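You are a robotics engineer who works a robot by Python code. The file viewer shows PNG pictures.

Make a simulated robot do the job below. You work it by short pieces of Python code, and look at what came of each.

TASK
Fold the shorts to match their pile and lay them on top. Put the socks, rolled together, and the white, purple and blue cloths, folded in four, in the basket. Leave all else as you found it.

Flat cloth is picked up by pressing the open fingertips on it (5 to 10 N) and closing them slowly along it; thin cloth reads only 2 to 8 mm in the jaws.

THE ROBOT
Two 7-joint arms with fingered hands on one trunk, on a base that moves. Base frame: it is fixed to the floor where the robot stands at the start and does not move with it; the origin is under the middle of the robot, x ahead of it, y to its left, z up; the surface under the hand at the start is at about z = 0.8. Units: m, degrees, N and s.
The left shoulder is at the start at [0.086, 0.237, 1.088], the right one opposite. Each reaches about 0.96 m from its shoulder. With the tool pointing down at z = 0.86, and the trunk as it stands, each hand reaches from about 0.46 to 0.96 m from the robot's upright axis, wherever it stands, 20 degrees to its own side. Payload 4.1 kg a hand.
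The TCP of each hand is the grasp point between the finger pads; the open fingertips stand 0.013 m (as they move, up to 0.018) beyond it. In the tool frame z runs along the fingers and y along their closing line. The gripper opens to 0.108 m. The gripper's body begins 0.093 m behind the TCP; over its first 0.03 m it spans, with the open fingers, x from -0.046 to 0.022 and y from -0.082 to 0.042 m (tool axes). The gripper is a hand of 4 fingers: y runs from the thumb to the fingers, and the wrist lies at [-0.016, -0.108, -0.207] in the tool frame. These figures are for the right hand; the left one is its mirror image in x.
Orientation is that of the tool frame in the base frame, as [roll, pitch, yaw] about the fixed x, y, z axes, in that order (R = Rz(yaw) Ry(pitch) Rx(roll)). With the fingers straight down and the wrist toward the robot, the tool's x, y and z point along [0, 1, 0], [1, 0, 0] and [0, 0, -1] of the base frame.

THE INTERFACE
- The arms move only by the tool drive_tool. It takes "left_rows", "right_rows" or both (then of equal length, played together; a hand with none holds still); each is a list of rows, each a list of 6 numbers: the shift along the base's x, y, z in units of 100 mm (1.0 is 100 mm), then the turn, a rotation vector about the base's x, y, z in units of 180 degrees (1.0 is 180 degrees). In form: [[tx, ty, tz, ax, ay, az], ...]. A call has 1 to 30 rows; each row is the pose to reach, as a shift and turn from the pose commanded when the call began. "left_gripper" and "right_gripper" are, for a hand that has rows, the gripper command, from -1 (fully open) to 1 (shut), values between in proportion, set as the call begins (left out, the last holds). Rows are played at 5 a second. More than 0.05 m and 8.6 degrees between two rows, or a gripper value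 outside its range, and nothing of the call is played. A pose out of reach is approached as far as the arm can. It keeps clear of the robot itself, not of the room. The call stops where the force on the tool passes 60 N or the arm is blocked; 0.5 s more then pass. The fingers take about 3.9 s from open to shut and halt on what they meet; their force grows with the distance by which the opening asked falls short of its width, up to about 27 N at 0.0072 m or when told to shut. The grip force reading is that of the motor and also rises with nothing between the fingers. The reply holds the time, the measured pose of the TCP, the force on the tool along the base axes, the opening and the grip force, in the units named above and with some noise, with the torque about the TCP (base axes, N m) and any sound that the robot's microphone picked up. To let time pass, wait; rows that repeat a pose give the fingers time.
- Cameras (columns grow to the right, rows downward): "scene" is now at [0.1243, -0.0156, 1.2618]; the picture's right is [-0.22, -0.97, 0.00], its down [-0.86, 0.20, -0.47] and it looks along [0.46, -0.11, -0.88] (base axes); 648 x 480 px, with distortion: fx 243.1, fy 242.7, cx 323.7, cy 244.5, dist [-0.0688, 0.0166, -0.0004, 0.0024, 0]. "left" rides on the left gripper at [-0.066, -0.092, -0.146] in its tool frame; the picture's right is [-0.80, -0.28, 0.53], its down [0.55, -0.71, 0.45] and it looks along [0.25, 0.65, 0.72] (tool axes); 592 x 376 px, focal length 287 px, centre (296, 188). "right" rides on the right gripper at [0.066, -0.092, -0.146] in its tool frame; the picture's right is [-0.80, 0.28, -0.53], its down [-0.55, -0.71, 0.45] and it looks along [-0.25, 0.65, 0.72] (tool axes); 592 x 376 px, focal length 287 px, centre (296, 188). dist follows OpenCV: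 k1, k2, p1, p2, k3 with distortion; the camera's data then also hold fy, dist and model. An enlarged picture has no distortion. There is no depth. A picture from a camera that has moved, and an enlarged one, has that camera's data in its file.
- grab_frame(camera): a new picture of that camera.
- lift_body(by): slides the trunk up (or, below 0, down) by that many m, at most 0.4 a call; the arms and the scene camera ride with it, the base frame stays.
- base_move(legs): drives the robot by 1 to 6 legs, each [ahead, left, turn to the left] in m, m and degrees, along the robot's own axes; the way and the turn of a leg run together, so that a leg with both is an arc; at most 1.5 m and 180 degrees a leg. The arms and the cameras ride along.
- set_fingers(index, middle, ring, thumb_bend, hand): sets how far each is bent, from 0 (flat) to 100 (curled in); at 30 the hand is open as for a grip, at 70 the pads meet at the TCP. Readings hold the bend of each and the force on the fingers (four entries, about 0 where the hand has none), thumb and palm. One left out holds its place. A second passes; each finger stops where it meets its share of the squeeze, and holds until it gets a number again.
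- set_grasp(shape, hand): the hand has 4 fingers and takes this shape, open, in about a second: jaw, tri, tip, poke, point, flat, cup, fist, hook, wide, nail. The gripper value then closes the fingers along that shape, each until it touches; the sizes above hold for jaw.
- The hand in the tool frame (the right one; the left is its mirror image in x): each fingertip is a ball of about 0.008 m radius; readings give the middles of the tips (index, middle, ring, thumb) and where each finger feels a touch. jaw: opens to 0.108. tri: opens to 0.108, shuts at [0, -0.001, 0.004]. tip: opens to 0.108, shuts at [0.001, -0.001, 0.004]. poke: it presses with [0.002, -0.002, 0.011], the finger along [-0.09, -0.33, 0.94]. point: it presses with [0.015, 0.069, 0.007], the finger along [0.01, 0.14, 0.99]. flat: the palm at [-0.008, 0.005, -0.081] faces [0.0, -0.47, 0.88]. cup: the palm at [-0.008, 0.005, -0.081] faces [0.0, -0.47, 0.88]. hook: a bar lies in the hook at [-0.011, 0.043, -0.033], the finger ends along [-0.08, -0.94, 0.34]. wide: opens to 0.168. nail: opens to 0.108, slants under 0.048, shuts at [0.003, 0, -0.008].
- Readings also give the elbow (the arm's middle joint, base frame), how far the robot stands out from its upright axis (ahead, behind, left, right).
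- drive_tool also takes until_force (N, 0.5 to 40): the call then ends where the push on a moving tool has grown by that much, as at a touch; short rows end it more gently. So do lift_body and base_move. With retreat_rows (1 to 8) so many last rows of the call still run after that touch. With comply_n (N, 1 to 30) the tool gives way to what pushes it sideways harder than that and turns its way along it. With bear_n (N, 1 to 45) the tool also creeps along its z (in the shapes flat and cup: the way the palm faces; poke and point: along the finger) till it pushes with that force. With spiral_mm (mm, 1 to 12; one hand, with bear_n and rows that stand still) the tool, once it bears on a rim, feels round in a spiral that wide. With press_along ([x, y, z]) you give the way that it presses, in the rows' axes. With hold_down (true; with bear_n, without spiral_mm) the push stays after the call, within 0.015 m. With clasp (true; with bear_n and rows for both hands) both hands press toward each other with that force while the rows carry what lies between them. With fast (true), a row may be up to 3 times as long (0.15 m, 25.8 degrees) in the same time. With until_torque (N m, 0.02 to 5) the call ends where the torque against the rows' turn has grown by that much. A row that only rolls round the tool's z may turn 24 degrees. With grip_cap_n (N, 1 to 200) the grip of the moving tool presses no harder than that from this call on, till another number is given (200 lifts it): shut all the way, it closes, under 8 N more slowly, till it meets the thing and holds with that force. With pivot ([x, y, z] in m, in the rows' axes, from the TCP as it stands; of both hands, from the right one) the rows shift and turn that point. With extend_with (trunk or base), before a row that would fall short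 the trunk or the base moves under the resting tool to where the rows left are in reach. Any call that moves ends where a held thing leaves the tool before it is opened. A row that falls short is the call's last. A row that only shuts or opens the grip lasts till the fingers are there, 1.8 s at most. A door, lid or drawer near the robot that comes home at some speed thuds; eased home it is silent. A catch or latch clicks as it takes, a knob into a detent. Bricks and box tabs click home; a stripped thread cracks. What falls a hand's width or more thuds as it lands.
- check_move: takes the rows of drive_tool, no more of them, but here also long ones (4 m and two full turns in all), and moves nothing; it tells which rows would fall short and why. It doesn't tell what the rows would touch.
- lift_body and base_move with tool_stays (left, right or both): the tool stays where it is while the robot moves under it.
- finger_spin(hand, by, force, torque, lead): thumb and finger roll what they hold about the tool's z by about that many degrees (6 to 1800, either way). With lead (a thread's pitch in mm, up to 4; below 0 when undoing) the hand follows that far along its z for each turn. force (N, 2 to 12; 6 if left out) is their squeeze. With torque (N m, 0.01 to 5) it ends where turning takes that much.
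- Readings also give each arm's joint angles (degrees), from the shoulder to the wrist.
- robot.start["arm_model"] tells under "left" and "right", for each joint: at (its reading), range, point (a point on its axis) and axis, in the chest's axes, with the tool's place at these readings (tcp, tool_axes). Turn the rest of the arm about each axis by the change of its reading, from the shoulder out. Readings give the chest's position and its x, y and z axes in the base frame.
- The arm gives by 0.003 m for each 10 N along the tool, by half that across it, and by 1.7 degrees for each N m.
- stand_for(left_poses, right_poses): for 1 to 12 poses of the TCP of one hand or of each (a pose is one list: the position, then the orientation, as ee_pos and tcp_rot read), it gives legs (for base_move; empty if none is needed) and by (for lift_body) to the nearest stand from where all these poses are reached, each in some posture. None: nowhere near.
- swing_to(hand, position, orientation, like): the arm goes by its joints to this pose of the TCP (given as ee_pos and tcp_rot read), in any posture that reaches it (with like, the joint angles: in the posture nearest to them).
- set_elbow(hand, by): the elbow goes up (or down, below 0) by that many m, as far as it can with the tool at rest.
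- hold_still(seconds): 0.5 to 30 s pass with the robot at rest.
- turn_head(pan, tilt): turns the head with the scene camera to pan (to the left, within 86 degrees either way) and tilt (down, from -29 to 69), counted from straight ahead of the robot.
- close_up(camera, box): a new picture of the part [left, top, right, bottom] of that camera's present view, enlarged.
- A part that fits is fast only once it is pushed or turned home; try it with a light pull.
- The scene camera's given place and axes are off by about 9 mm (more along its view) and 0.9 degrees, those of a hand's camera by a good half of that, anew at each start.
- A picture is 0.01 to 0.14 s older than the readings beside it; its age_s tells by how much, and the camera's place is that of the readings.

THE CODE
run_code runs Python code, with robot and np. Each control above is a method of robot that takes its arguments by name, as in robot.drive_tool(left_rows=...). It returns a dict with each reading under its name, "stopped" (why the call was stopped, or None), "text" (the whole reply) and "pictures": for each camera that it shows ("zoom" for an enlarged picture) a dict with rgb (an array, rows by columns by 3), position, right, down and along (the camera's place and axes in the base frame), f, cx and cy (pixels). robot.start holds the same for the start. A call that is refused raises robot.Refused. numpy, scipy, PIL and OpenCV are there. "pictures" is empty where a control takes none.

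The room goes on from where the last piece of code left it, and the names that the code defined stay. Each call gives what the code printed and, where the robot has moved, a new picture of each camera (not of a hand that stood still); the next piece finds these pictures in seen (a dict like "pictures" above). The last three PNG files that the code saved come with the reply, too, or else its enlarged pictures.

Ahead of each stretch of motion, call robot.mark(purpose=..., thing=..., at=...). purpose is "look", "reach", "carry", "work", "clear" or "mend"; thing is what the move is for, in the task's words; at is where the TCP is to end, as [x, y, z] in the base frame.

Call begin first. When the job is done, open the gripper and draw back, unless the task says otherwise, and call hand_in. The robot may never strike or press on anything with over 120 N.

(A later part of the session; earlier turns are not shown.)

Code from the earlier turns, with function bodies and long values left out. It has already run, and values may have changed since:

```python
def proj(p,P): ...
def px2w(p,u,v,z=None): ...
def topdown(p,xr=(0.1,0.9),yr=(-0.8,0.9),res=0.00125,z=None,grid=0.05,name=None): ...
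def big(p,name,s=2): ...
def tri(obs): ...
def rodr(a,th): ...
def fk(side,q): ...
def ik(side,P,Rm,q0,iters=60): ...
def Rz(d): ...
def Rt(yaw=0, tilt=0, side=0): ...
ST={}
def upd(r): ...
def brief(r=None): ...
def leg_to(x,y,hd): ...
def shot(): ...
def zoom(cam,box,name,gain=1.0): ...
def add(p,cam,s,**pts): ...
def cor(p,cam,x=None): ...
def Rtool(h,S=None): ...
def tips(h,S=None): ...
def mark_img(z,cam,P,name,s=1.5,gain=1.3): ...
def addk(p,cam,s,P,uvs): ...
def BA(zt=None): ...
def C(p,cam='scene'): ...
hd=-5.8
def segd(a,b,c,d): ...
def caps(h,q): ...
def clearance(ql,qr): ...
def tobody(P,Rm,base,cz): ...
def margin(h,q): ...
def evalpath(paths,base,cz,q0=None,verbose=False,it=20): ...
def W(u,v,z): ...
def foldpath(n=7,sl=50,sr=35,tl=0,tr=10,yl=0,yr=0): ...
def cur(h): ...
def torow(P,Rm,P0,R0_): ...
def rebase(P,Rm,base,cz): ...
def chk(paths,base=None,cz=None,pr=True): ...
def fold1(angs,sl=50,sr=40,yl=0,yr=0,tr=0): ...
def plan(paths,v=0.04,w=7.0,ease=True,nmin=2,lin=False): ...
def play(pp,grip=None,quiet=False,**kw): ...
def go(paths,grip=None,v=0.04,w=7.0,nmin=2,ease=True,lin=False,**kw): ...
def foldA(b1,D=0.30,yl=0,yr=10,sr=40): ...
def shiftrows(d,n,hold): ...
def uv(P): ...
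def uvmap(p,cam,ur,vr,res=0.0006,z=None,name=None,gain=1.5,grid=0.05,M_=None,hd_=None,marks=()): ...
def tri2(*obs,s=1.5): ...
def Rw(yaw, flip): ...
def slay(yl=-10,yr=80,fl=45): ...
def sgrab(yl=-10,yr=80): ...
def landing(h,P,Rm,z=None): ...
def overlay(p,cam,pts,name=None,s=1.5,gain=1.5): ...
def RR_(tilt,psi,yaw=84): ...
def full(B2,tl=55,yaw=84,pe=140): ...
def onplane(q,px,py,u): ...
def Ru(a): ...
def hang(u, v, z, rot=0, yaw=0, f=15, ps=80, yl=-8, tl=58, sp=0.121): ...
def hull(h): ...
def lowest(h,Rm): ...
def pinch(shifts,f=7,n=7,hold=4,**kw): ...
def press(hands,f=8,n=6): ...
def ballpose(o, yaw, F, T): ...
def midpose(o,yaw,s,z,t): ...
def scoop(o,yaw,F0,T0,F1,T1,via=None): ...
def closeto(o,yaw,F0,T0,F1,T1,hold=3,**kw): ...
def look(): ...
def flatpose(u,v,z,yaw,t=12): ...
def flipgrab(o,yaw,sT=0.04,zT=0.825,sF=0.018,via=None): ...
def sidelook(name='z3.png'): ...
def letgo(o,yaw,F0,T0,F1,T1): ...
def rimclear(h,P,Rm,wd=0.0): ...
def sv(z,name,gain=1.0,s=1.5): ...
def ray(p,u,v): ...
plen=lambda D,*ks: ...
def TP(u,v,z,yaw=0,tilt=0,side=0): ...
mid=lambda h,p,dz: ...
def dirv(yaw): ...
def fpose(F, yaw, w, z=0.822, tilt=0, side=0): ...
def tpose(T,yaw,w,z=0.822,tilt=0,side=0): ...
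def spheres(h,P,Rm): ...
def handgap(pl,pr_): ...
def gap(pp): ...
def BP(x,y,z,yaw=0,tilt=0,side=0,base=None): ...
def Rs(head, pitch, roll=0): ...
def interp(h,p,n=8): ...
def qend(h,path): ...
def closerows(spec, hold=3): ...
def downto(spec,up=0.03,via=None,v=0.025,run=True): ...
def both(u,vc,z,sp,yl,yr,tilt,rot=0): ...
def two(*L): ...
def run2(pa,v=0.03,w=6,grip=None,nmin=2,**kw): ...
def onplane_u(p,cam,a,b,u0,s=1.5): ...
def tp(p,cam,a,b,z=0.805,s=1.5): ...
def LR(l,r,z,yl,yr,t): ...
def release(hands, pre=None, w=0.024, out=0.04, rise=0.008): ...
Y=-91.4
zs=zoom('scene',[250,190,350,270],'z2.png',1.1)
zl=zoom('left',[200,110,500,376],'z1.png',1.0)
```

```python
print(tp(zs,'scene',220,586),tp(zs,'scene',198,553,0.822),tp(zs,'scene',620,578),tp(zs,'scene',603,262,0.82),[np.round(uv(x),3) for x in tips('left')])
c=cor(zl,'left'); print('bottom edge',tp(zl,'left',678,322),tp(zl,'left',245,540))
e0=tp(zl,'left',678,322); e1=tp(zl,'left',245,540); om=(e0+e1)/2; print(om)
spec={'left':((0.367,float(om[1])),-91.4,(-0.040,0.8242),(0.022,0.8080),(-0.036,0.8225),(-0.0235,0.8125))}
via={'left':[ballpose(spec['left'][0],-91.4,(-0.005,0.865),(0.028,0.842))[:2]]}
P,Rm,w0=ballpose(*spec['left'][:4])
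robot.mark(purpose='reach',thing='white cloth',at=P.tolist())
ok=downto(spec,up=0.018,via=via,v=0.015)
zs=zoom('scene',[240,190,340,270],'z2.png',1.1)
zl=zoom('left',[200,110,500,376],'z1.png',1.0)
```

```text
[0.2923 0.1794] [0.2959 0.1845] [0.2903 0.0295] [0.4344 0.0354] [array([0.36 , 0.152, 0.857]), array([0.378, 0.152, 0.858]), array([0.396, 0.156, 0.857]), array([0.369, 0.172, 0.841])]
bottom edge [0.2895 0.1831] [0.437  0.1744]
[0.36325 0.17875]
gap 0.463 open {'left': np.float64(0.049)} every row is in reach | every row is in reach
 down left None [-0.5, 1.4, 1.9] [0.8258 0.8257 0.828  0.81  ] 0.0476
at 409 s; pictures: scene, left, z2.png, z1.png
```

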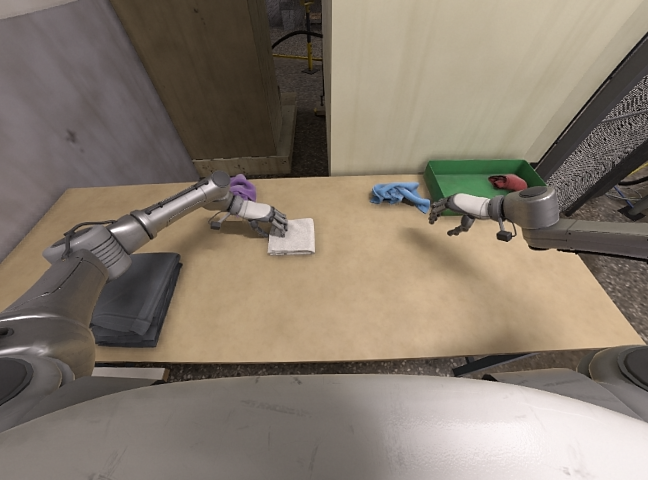

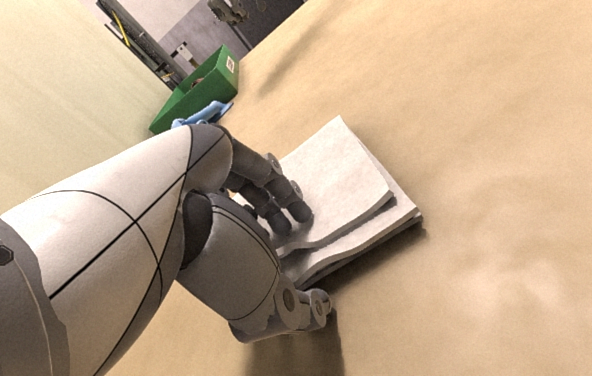

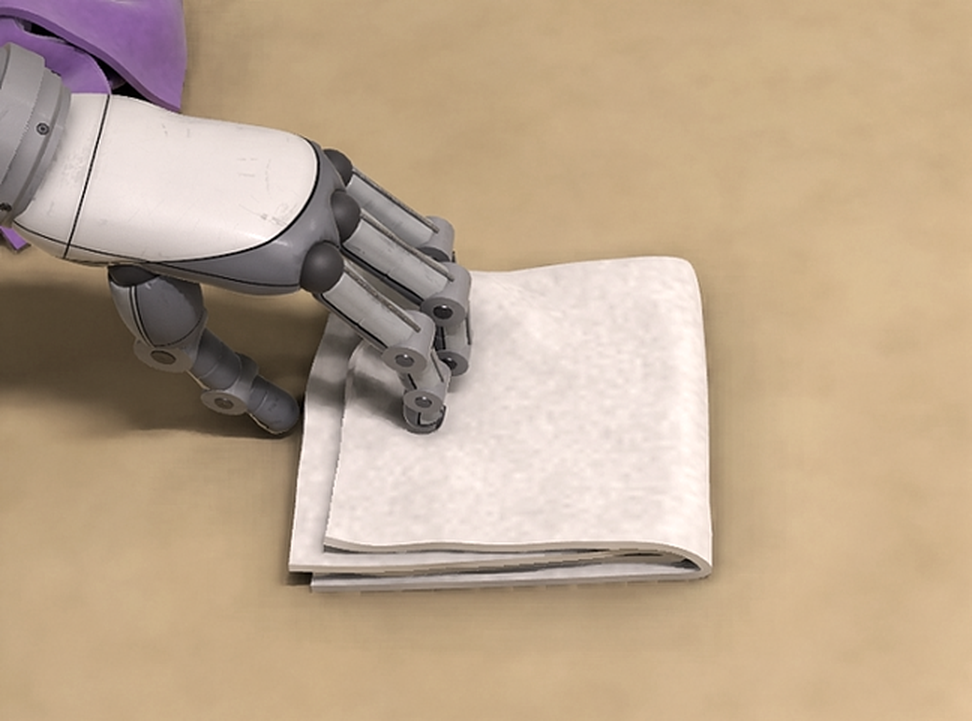

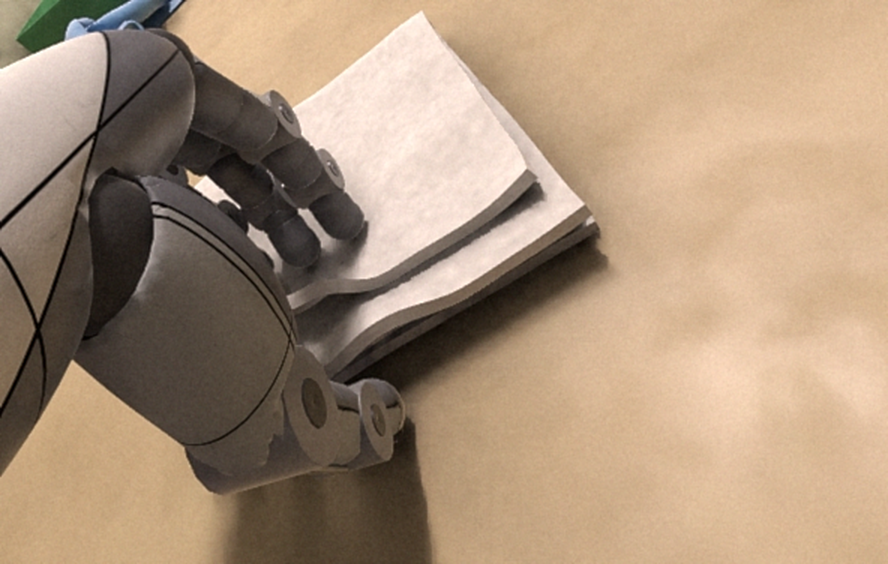

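```python
spec={'left':(spec['left'][0],-91.4,(-0.040,0.8238),(0.022,0.8068),(-0.037,0.8205),(-0.0245,0.8105))}
play(closerows(spec,hold=4),grip={'left':0}); print(np.round(tips('left')[:,2],4))
zs=zoom('scene',[240,190,340,270],'z2.png',1.1)
zl=zoom('left',[200,110,500,376],'z1.png',1.0)
```

```text
t 411.8 stop=None base [-0.0713, 0.2379, -6.3] chest z 1.281
 left p[0.5834, 0.3183, 0.8199] r[141.3, -0.2, -7.2] F[-0.5, 0.8, 6.2] w0.0034 g27.1 ff[0.2, 0.0, 0.0, 0.1, 0.2, 0.0] q[42, 34, -39, 51, 132, -75, -100]
 right p[0.4649, -0.1835, 0.9203] r[167.9, 0.2, 128.9] F[1.0, -0.5, 2.2] w0.0435 g0.1 ff[0.1, 0.0, 0.0, 0.0, 0.0, 0.1] q[46, 84, -85, 100, -14, 11, 86]
[0.8222 0.8213 0.82   0.8105]
at 412 s; pictures: scene, left, z2.png, z1.png
```

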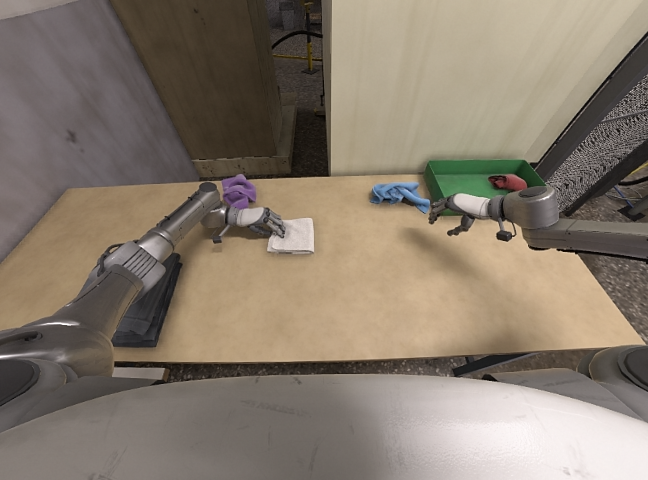

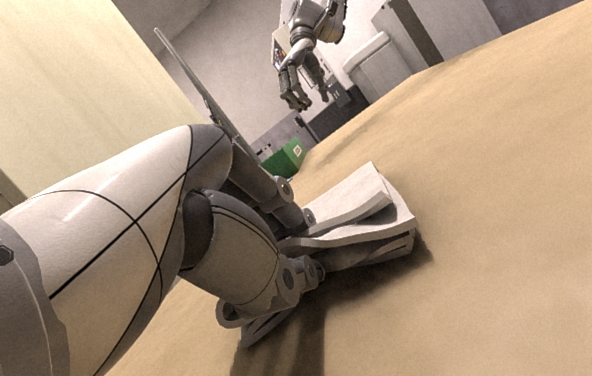

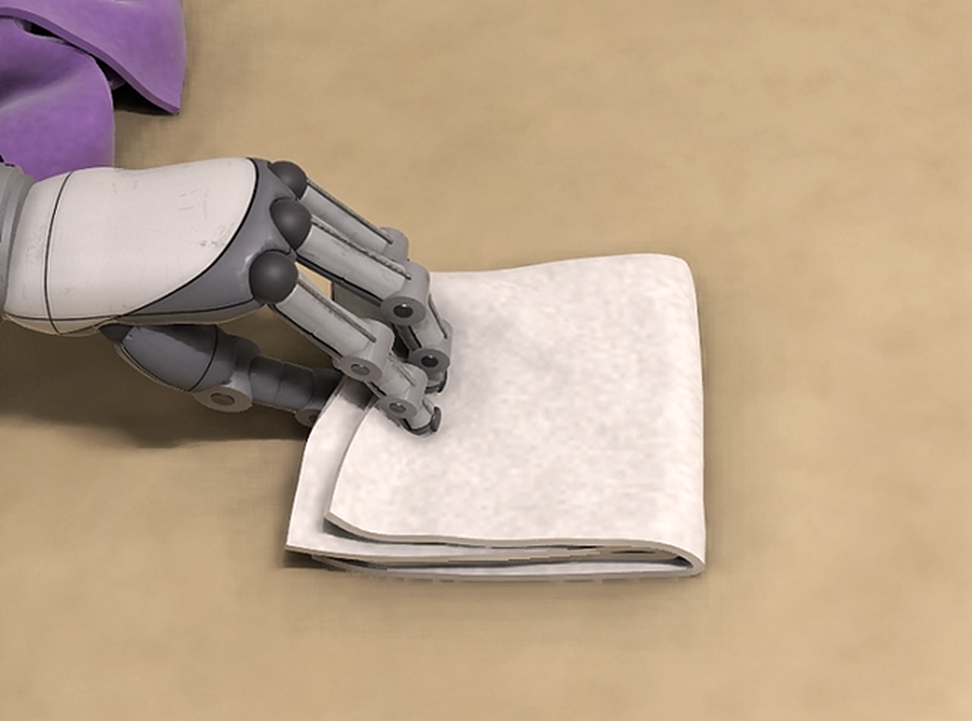

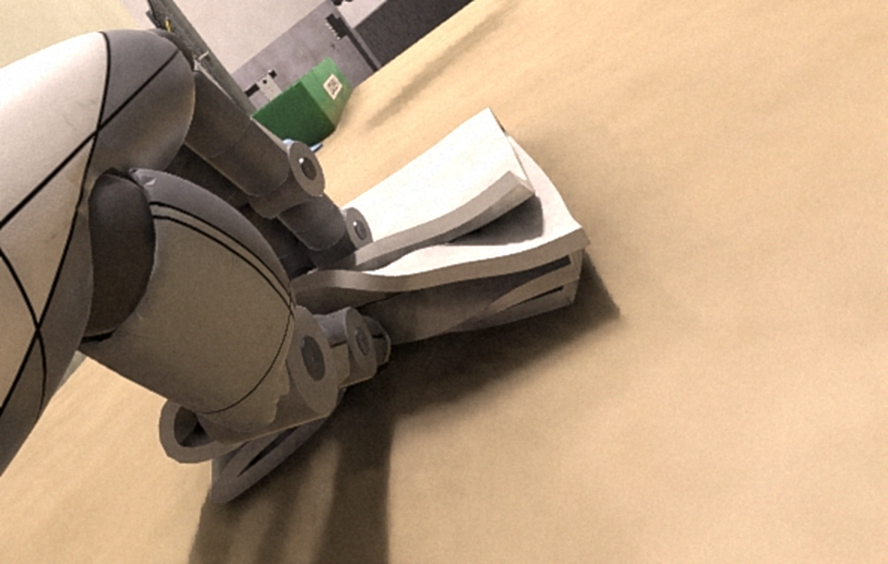

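```python
robot.mark(purpose='carry',thing='white cloth',at=W(0.56,-0.61,0.83).tolist())
run2({'left':[TP(0.367,0.142,0.845,Y,35),TP(0.367,0.115,0.885,Y,27)]},v=0.016)
zs=zoom('scene',[240,180,340,260],'z2.png',1.1)
zl=zoom('left',[200,130,500,376],'z1.png',1.1)
```

```text
every row is in reach gap 0.411 (np.float64(0.0), 9, 32)
t 414.2 stop=None base [-0.0713, 0.2379, -6.3] chest z 1.282
 left p[0.5788, 0.2831, 0.8824] r[152.9, 0.4, -7.2] F[1.8, 0.8, -2.1] w0.0000 g26.5 ff[0.1, 0.0, 0.1, 0.0, 0.0, 0.0] q[47, 43, -50, 77, 125, -58, -78]
 right p[0.4654, -0.1833, 0.9201] r[168.0, 0.1, 129.0] F[0.5, -0.6, 0.8] w0.0435 g0.1 ff[0.0, 0.0, 0.0, 0.1, 0.0, 0.0] q[46, 84, -85, 100, -14, 11, 86]
at 414 s; pictures: scene, left, z2.png, z1.png
```

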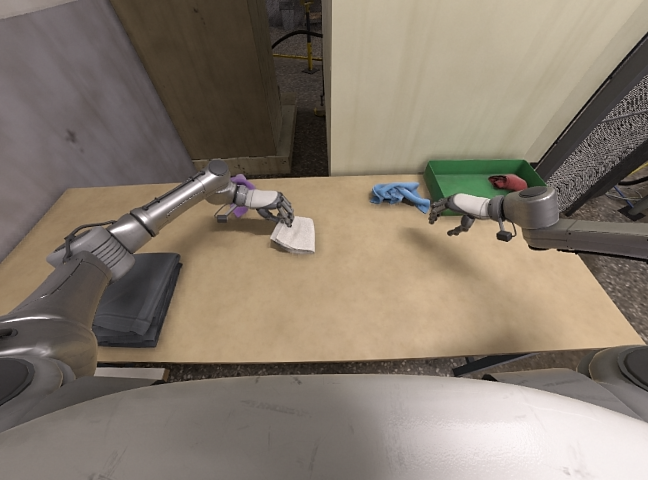

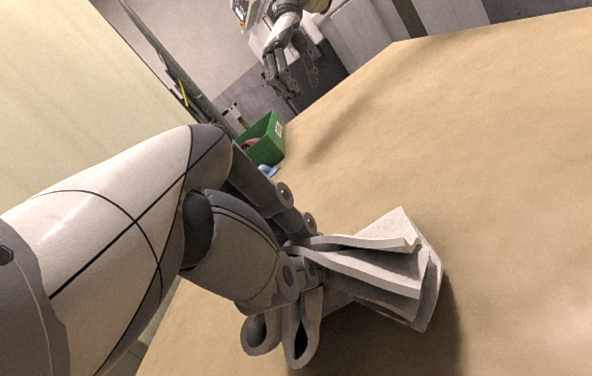

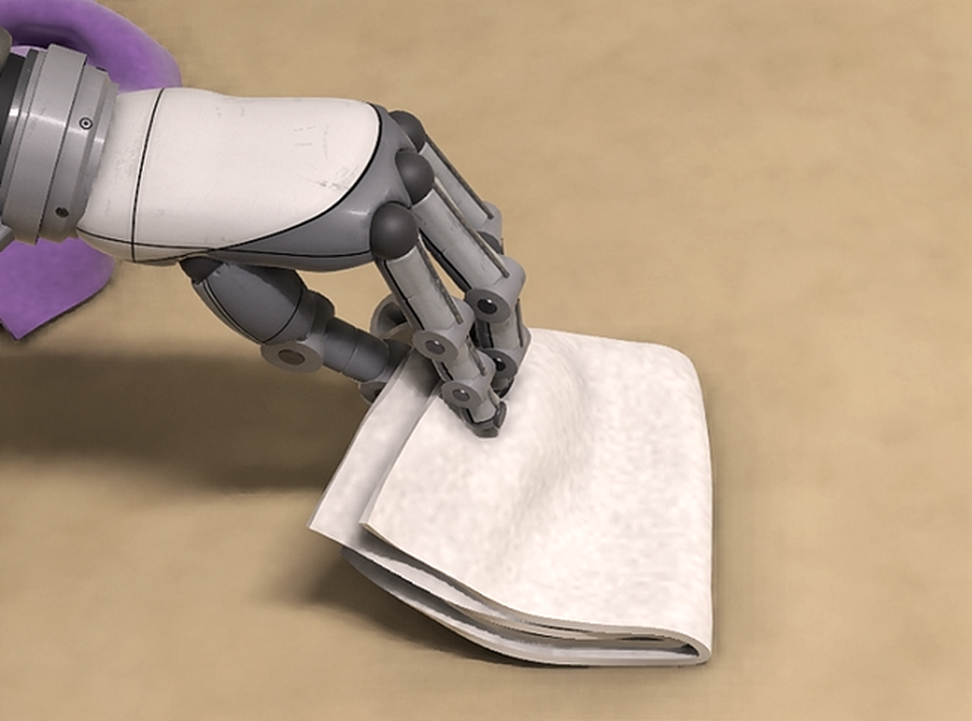

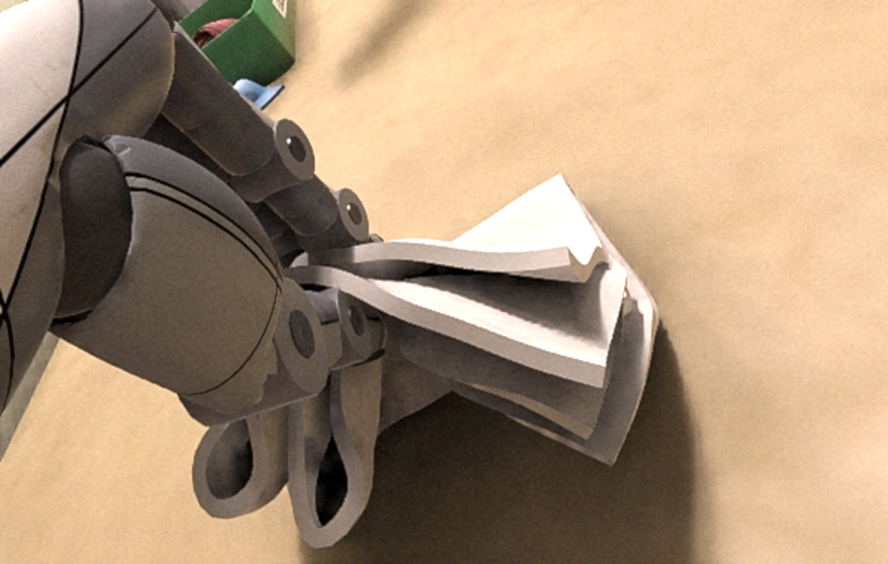

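```python
zb=zoom('scene',[410,140,570,240],'z1.png',1.2)
print('roll',tp(zb,'scene',480,320,0.83),tp(zb,'scene',490,290,0.83))
uc=0.548
lay=[TP(uc,-0.69,1.0,-90,22),TP(uc,-0.70,0.935,-90,22),TP(uc,-0.655,0.875,-90,24),TP(uc,-0.612,0.826,-90,28)]
for P,Rm in lay: print(rimclear('left',P,Rm))
def stance(u,v,h): return tuple(map(float,W(u,v,0)[:2]))+(hd+h,)
for b_ in [(-0.2,-0.40,-15),(-0.2,-0.42,-25),(-0.18,-0.38,-25),(-0.2,-0.46,-15),(-0.2,-0.46,-28),(-0.22,-0.50,-25)]:
    B=stance(*b_); print(b_,evalpath({'left':lay},B,1.282,it=40),evalpath({'left':lay},B,1.2,it=40),chk({'left':lay},B,pr=False)[:150])
```

```text
roll [ 0.6031 -0.6982] [ 0.6352 -0.7194]
(None, np.float64(0.624), np.float64(-0.717), np.float64(-0.457))
(None, np.float64(0.624), np.float64(-0.727), np.float64(-0.467))
(np.float64(0.996), np.float64(0.624), np.float64(-0.68), np.float64(-0.417))
(np.float64(0.901), np.float64(0.624), np.float64(-0.633), np.float64(-0.366))
(-0.2, -0.4, -15) (np.float64(0.013), 9, 9) (np.float64(0.0), 9, 35) left hand would fall short: row 4 (row 4: the arm is stretched; short by 0.033 m and 2.0 degrees; the last pose is in reach with the trunk moved by -0
(-0.2, -0.42, -25) (np.float64(0.0), 9, 45) (np.float64(0.0), 9, 52) every row is in reach
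(-0.18, -0.38, -25) (np.float64(0.0), 9, 43) (np.float64(0.0), 9, 51) every row is in reach
(-0.2, -0.46, -15) (np.float64(0.0), 9, 34) (np.float64(0.0), 9, 43) every row is in reach
(-0.2, -0.46, -28) (np.float64(0.0), 9, 51) (np.float64(0.0), 9, 57) every row is in reach
(-0.22, -0.5, -25) (np.float64(0.0), 9, 49) (np.float64(0.0), 9, 51) every row is in reach
at 414 s; pictures: scene, z1.png
```

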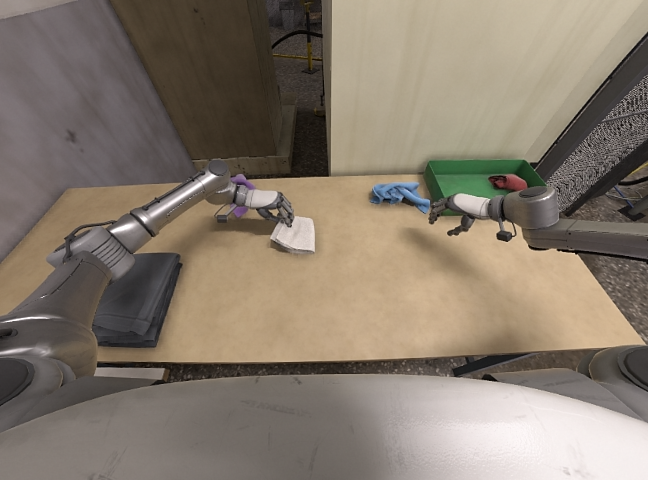

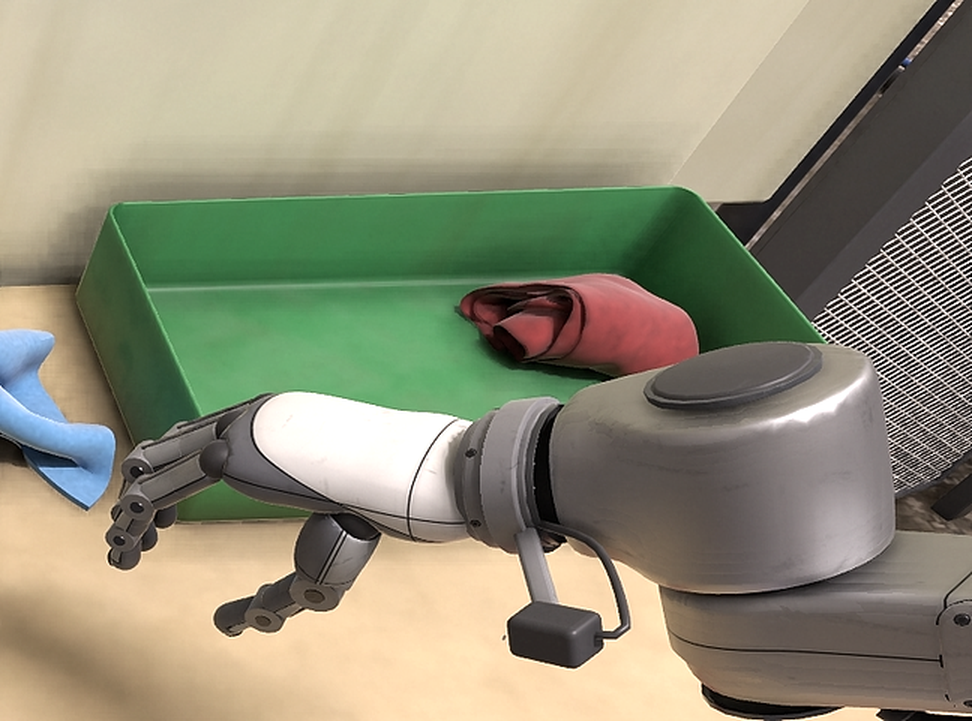

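```python
BB=stance(-0.2,-0.42,-25); cz=ST['chest position'][2]
tL=rebase(*TP(0.50,-0.62,1.035,-92,22),BB,cz); tR=BP(0.50,-0.30,1.03,55,15)
print(np.round(uv(tL[0]),3)); 
pl=[TP(0.37,0.085,0.95,Y,22),(tL[0]*0.6+0.4*W(0.37,0.085,1.0),Rt(hd-78,22)),tL]
run2({'left':pl,'right':interp('right',tR,3)},v=0.022)
zs=zoom('scene',[240,120,400,260],'z2.png',1.1)
print(np.round(uv(BP(0.50,-0.30,1.03,base=BB)[0]),3), ST['right_elbow'], ST['stands out'])
```

```text
[0.444 0.113 1.035]
every row is in reach gap 0.361 (np.float64(0.0), np.float64(0.352), 26)
t 417.3 stop=None base [-0.0713, 0.2379, -6.3] chest z 1.282
 left p[0.6558, 0.2726, 1.0348] r[158.2, -0.2, 16.8] F[0.7, 2.8, -1.5] w0.0000 g26.9 ff[0.0, 0.1, 0.1, 0.0, 0.0, 0.0] q[63, 55, -62, 94, 107, -34, -32]
 right p[0.3928, -0.1149, 1.0299] r[164.8, 0.2, 138.5] F[0.0, 0.1, 0.1] w0.0435 g0.0 ff[0.0, 0.1, 0.0, 0.0, 0.1, 0.0] q[55, 98, -88, 121, -21, 13, 92]
[ 0.126 -0.903  1.03 ] [0.029, -0.387, 1.349] [0.76, 0.29, 0.55, 0.69]
at 417 s; pictures: scene, right, left, z2.png
```

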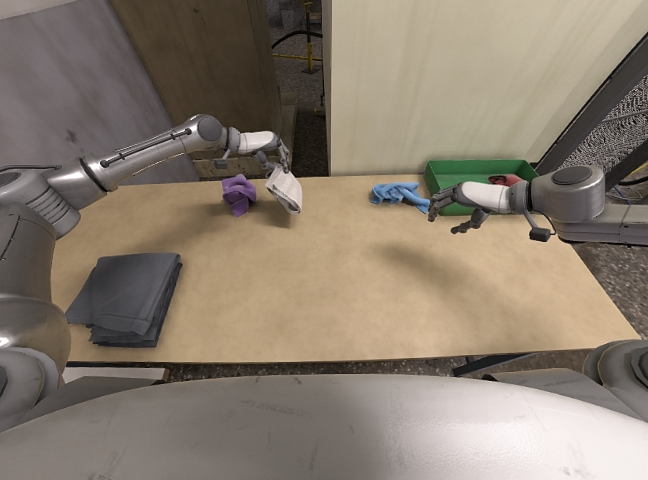

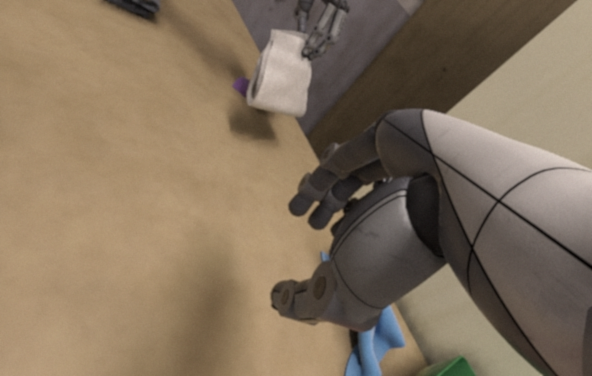

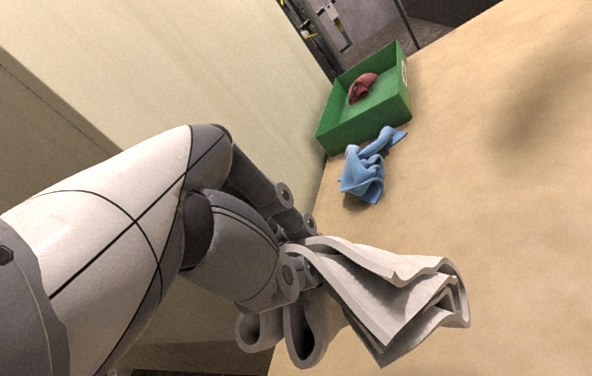

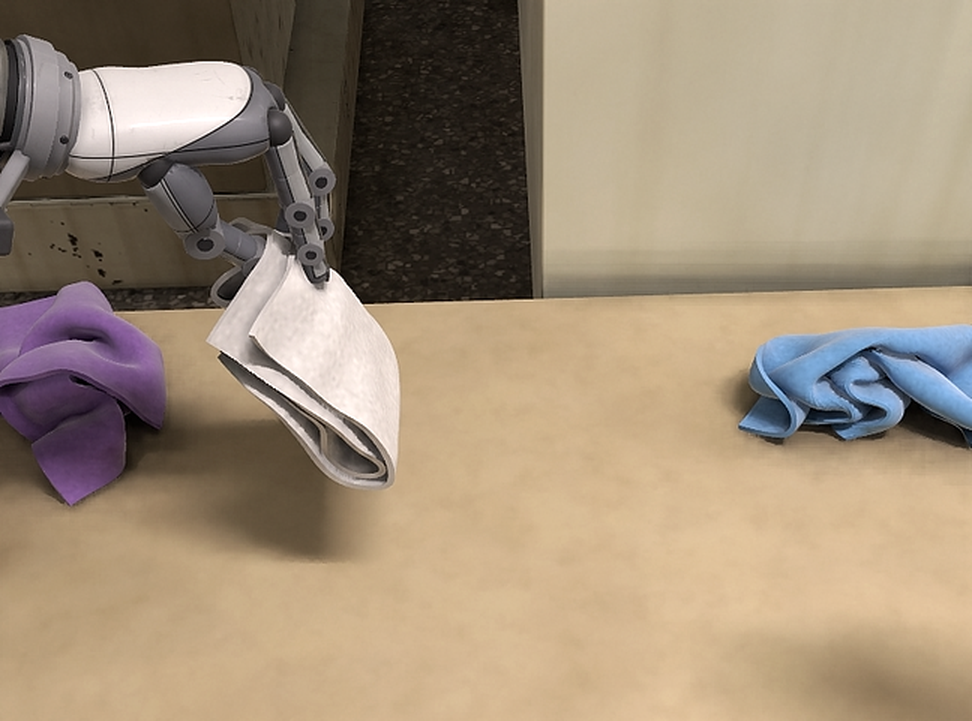

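```python
r=robot.base_move(legs=[leg_to(*BB)]); brief(r)
print(np.round(uv(cur('left')[0]),3),np.round(uv(np.r_[ST['robot x, y, heading'][:2],0]),3))
zs=zoom('scene',[220,110,400,250],'z1.png',1.1)
zl=zoom('left',[240,100,592,376],'z2.png',1.1)
```

```text
t 421.4 stop=None base [-0.0366, -0.177, -31.6] chest z 1.282
 left p[0.6347, -0.4556, 1.0353] r[158.0, -0.3, -8.8] F[2.6, 0.9, -2.2] w0.0000 g27.0 ff[0.0, 0.0, 0.0, 0.0, 0.1, 0.1] q[63, 55, -62, 94, 108, -34, -32]
 right p[0.2308, -0.6922, 1.0298] r[164.8, 0.2, 113.1] F[-0.6, 0.4, -0.2] w0.0435 g0.0 ff[0.1, 0.1, 0.0, 0.0, 0.0, 0.0] q[55, 98, -88, 121, -21, 13, 92]
[ 0.496 -0.614  1.035] [-0.2   -0.405  0.   ]
at 422 s; pictures: scene, right, left, z1.png, z2.png
```

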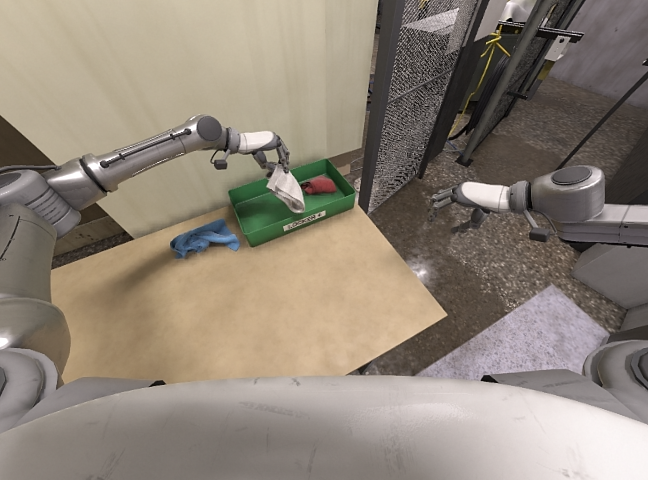

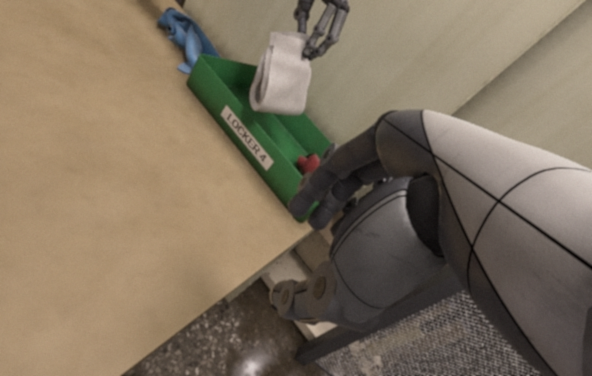

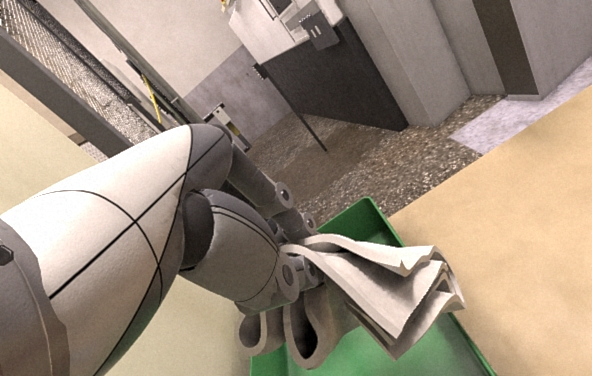

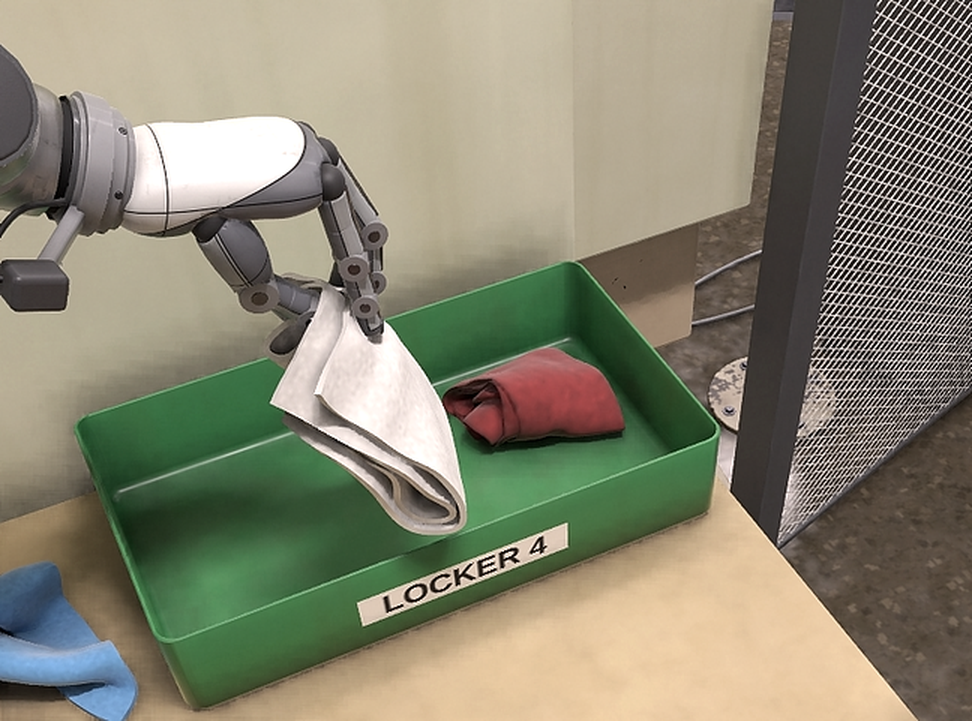

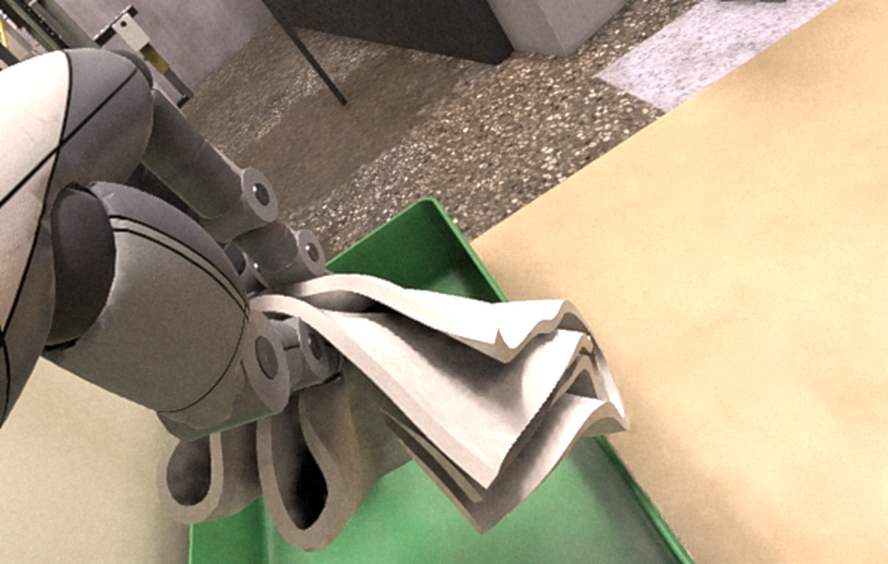

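```python
zr=zoom('right',[200,10,360,150],'z2.png',1.6)
print('roll',tp(zs,'scene',493,446,0.81),tp(zs,'scene',446,412,0.812),tp(zs,'scene',622,430,0.81))
print('floor FL',tp(zs,'scene',114,493),'FR',tp(zs,'scene',573,338),'bot NL',tp(zs,'scene',192,708,0.801),'NR',tp(zs,'scene',711,508,0.801))
```

```text
roll [ 0.5822 -0.7277] [ 0.6346 -0.7098] [ 0.5502 -0.8277]
floor FL [ 0.679 -0.443] FR [ 0.6772 -0.8483] bot NL [ 0.4525 -0.4374] NR [ 0.4494 -0.8516]
at 422 s; pictures: z2.png
```

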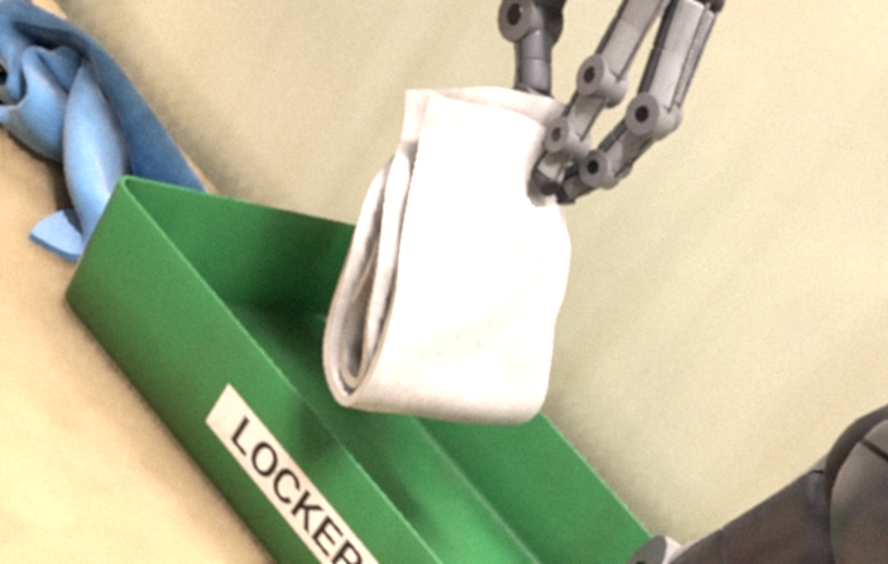

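```python
X,e=tri2((zs,'scene',452,532),(zr,'right',345,406)); print('near fold corner',np.round(uv(X)-uv(cur('left')[0]),3),e)
X,e=tri2((zs,'scene',271,404),(zr,'right',406,90)); print('top corner',np.round(uv(X)-uv(cur('left')[0]),3),e)
uc=0.545
lay=[TP(0.535,-0.64,1.0,-90,22),TP(uc,-0.658,0.935,-90,22),TP(uc,-0.650,0.90,-90,24),TP(uc,-0.622,0.858,-90,26),TP(uc,-0.598,0.83,-90,27)]
for P,Rm in lay: print(rimclear('left',P,Rm))
pp=plan({'left':lay},v=0.016,w=5); chk(pp); print(evalpath(pp,ST['robot x, y, heading'],1.282))
```

```text
near fold corner [-0.064 -0.021 -0.136] 1.7
top corner [-0.027  0.066 -0.021] 0.7
(np.float64(1.101), np.float64(0.611), np.float64(-0.667), np.float64(-0.407))
(np.float64(1.036), np.float64(0.621), np.float64(-0.685), np.float64(-0.425))
(np.float64(0.996), np.float64(0.621), np.float64(-0.675), np.float64(-0.412))
(np.float64(0.949), np.float64(0.621), np.float64(-0.645), np.float64(-0.38))
(np.float64(0.908), np.float64(0.621), np.float64(-0.62), np.float64(-0.354))
every row is in reach
(np.float64(0.0), 9, 46)
at 422 s; pictures: scene
```

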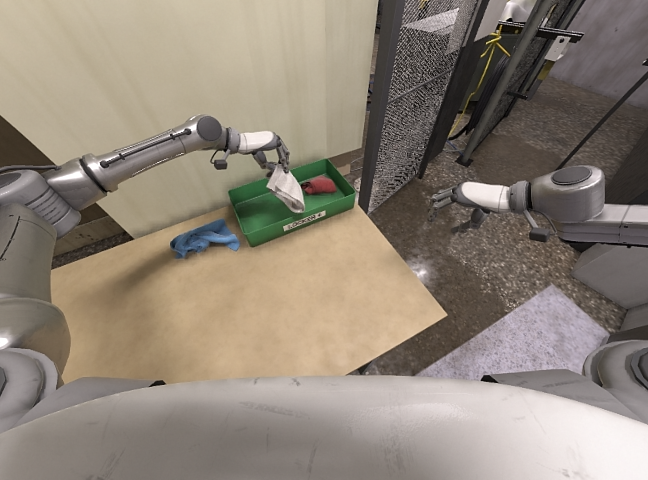

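```python
uc=0.537
lay=[TP(0.53,-0.672,1.0,-91,22),TP(uc,-0.694,0.945,-90,22),TP(uc,-0.657,0.913,-90,23),TP(uc,-0.615,0.872,-90,25),TP(uc,-0.586,0.829,-90,27)]
print(rimclear('left',*lay[-1]))
run2({'left':lay},v=0.017,w=5)
zs=zoom('scene',[225,140,365,250],'z1.png',1.1)
zl=zoom('left',[240,100,592,376],'z2.png',1.1)
```

```text
(np.float64(0.898), np.float64(0.613), np.float64(-0.608), np.float64(-0.342))
every row is in reach gap 0.396 (np.float64(0.0), 9, 47)
t 426.6 stop=None base [-0.0366, -0.177, -31.6] chest z 1.282
 left p[0.6781, -0.433, 0.8334] r[152.8, -0.1, -5.9] F[-0.4, -0.1, 7.3] w0.0000 g27.3 ff[0.0, 0.0, 0.0, 0.0, 0.0, 0.0] q[45, 37, -46, 63, 118, -41, -72]
 right p[0.23, -0.6925, 1.0298] r[164.8, 0.2, 113.1] F[0.2, -0.2, 0.3] w0.0435 g0.0 ff[0.1, 0.1, 0.0, 0.0, 0.1, 0.0] q[55, 97, -88, 120, -21, 13, 92]
at 427 s; pictures: scene, left, z1.png, z2.png
```

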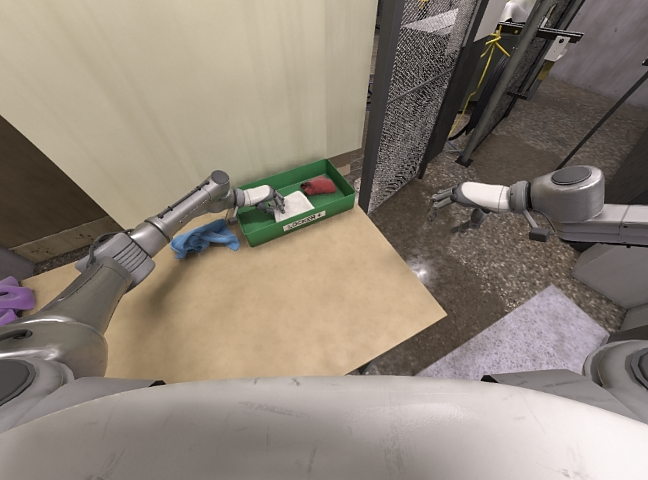

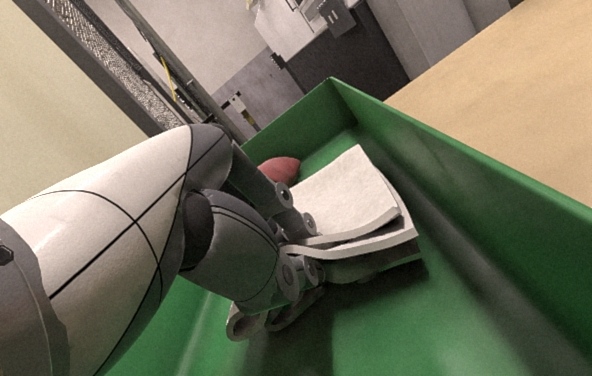

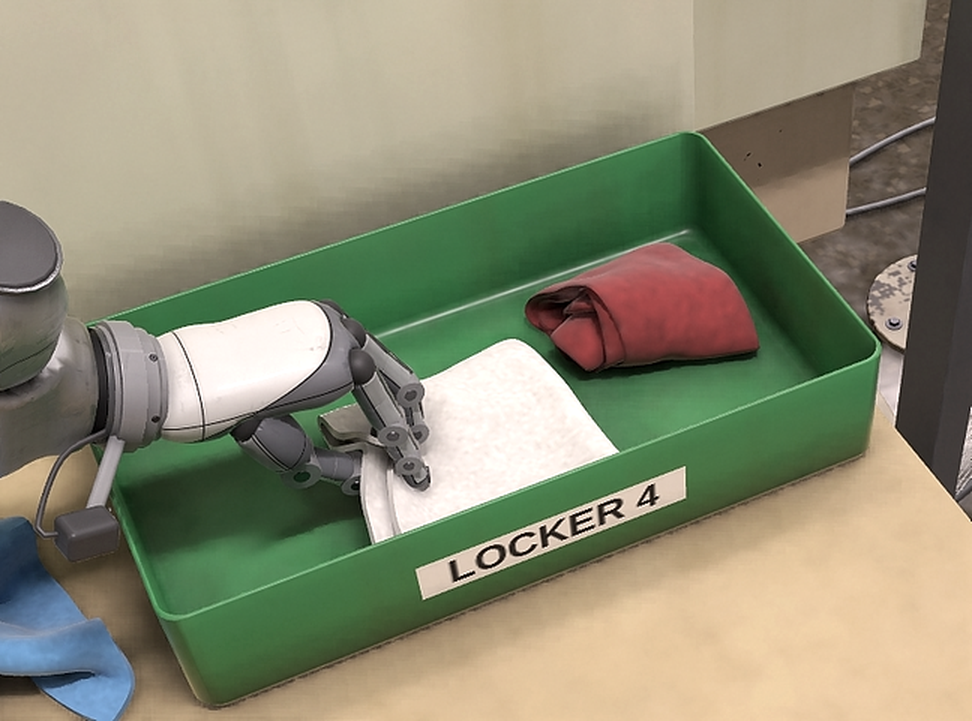

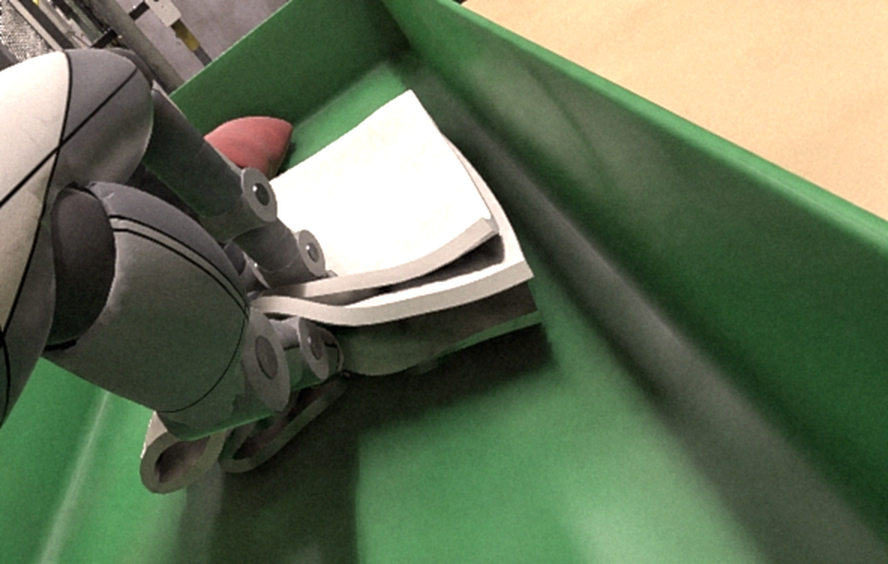

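```python
print(ST['left_wrist_torque'],np.round([uv(x) for x in tips('left')],3))
def openrows(o,yaw,F0,T0,F1,T1,lag=3):
    w1=ballpose(o,yaw,F1,T1)[2]; n=max(2,int(round(w1/0.0056)))
    rows=[ballpose(o,yaw,np.array(F0)+(np.array(F1)-F0)*k/n,np.array(T0)+(np.array(T1)-T0)*k/n)[:2] for k in range(0,n+1)]
    return [rows[0]]*(lag-1)+rows,w1
def ballsnow(h,o,yaw):
    T=np.array([uv(x) for x in tips(h)]); d=-dirv(yaw); f=(T[0]+T[1])/2
    return (float((f[:2]-o)@d),float(f[2])),(float((T[3,:2]-o)@d),float(T[3,2]))
o=uv(cur('left')[0])[:2]; F0,T0=ballsnow('left',o,-90); print(F0,T0)
F0=(F0[0],F0[1]+0.003);T0=(T0[0],T0[1]+0.003)
rows,w1=openrows(o,-90,F0,T0,(F0[0]+0.002,0.846),(0.046,0.828),lag=2)
print(w1,[rimclear('left',*r_) [0] for r_ in rows])
robot.mark(purpose='clear',thing='white cloth',at=W(0.5,-0.55,0.98).tolist())
play({'left':rows},grip={'left':w1})
zl=zoom('left',[240,100,592,376],'z2.png',1.1)
zs=zoom('scene',[225,140,365,250],'z1.png',1.1)
```

```text
[-0.5, 0.0, 0.05] [[ 0.527 -0.594  0.831]
 [ 0.549 -0.594  0.83 ]
 [ 0.565 -0.588  0.834]
 [ 0.537 -0.577  0.824]]
(-0.006699999999999928, 0.8303) (0.00990000000000002, 0.8239)
0.038300464682008026 [np.float64(0.929), np.float64(0.929), np.float64(0.931), np.float64(0.92), np.float64(0.922), np.float64(0.923), np.float64(0.924), np.float64(0.925), np.float64(0.926)]
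t 428.8 stop=None base [-0.0366, -0.177, -31.6] chest z 1.282
 left p[0.6801, -0.4096, 0.8358] r[160.7, -0.1, -5.7] F[1.3, 0.6, -1.8] w0.0381 g0.1 ff[0.0, 0.1, 0.1, 0.0, 0.1, 0.0] q[48, 42, -54, 70, 112, -38, -60]
 right p[0.2309, -0.6922, 1.0298] r[164.8, 0.2, 113.1] F[0.1, 0.2, -0.1] w0.0435 g0.1 ff[0.0, 0.1, 0.1, 0.0, 0.0, 0.0] q[55, 98, -88, 121, -21, 13, 92]
at 429 s; pictures: scene, left, z2.png, z1.png
```

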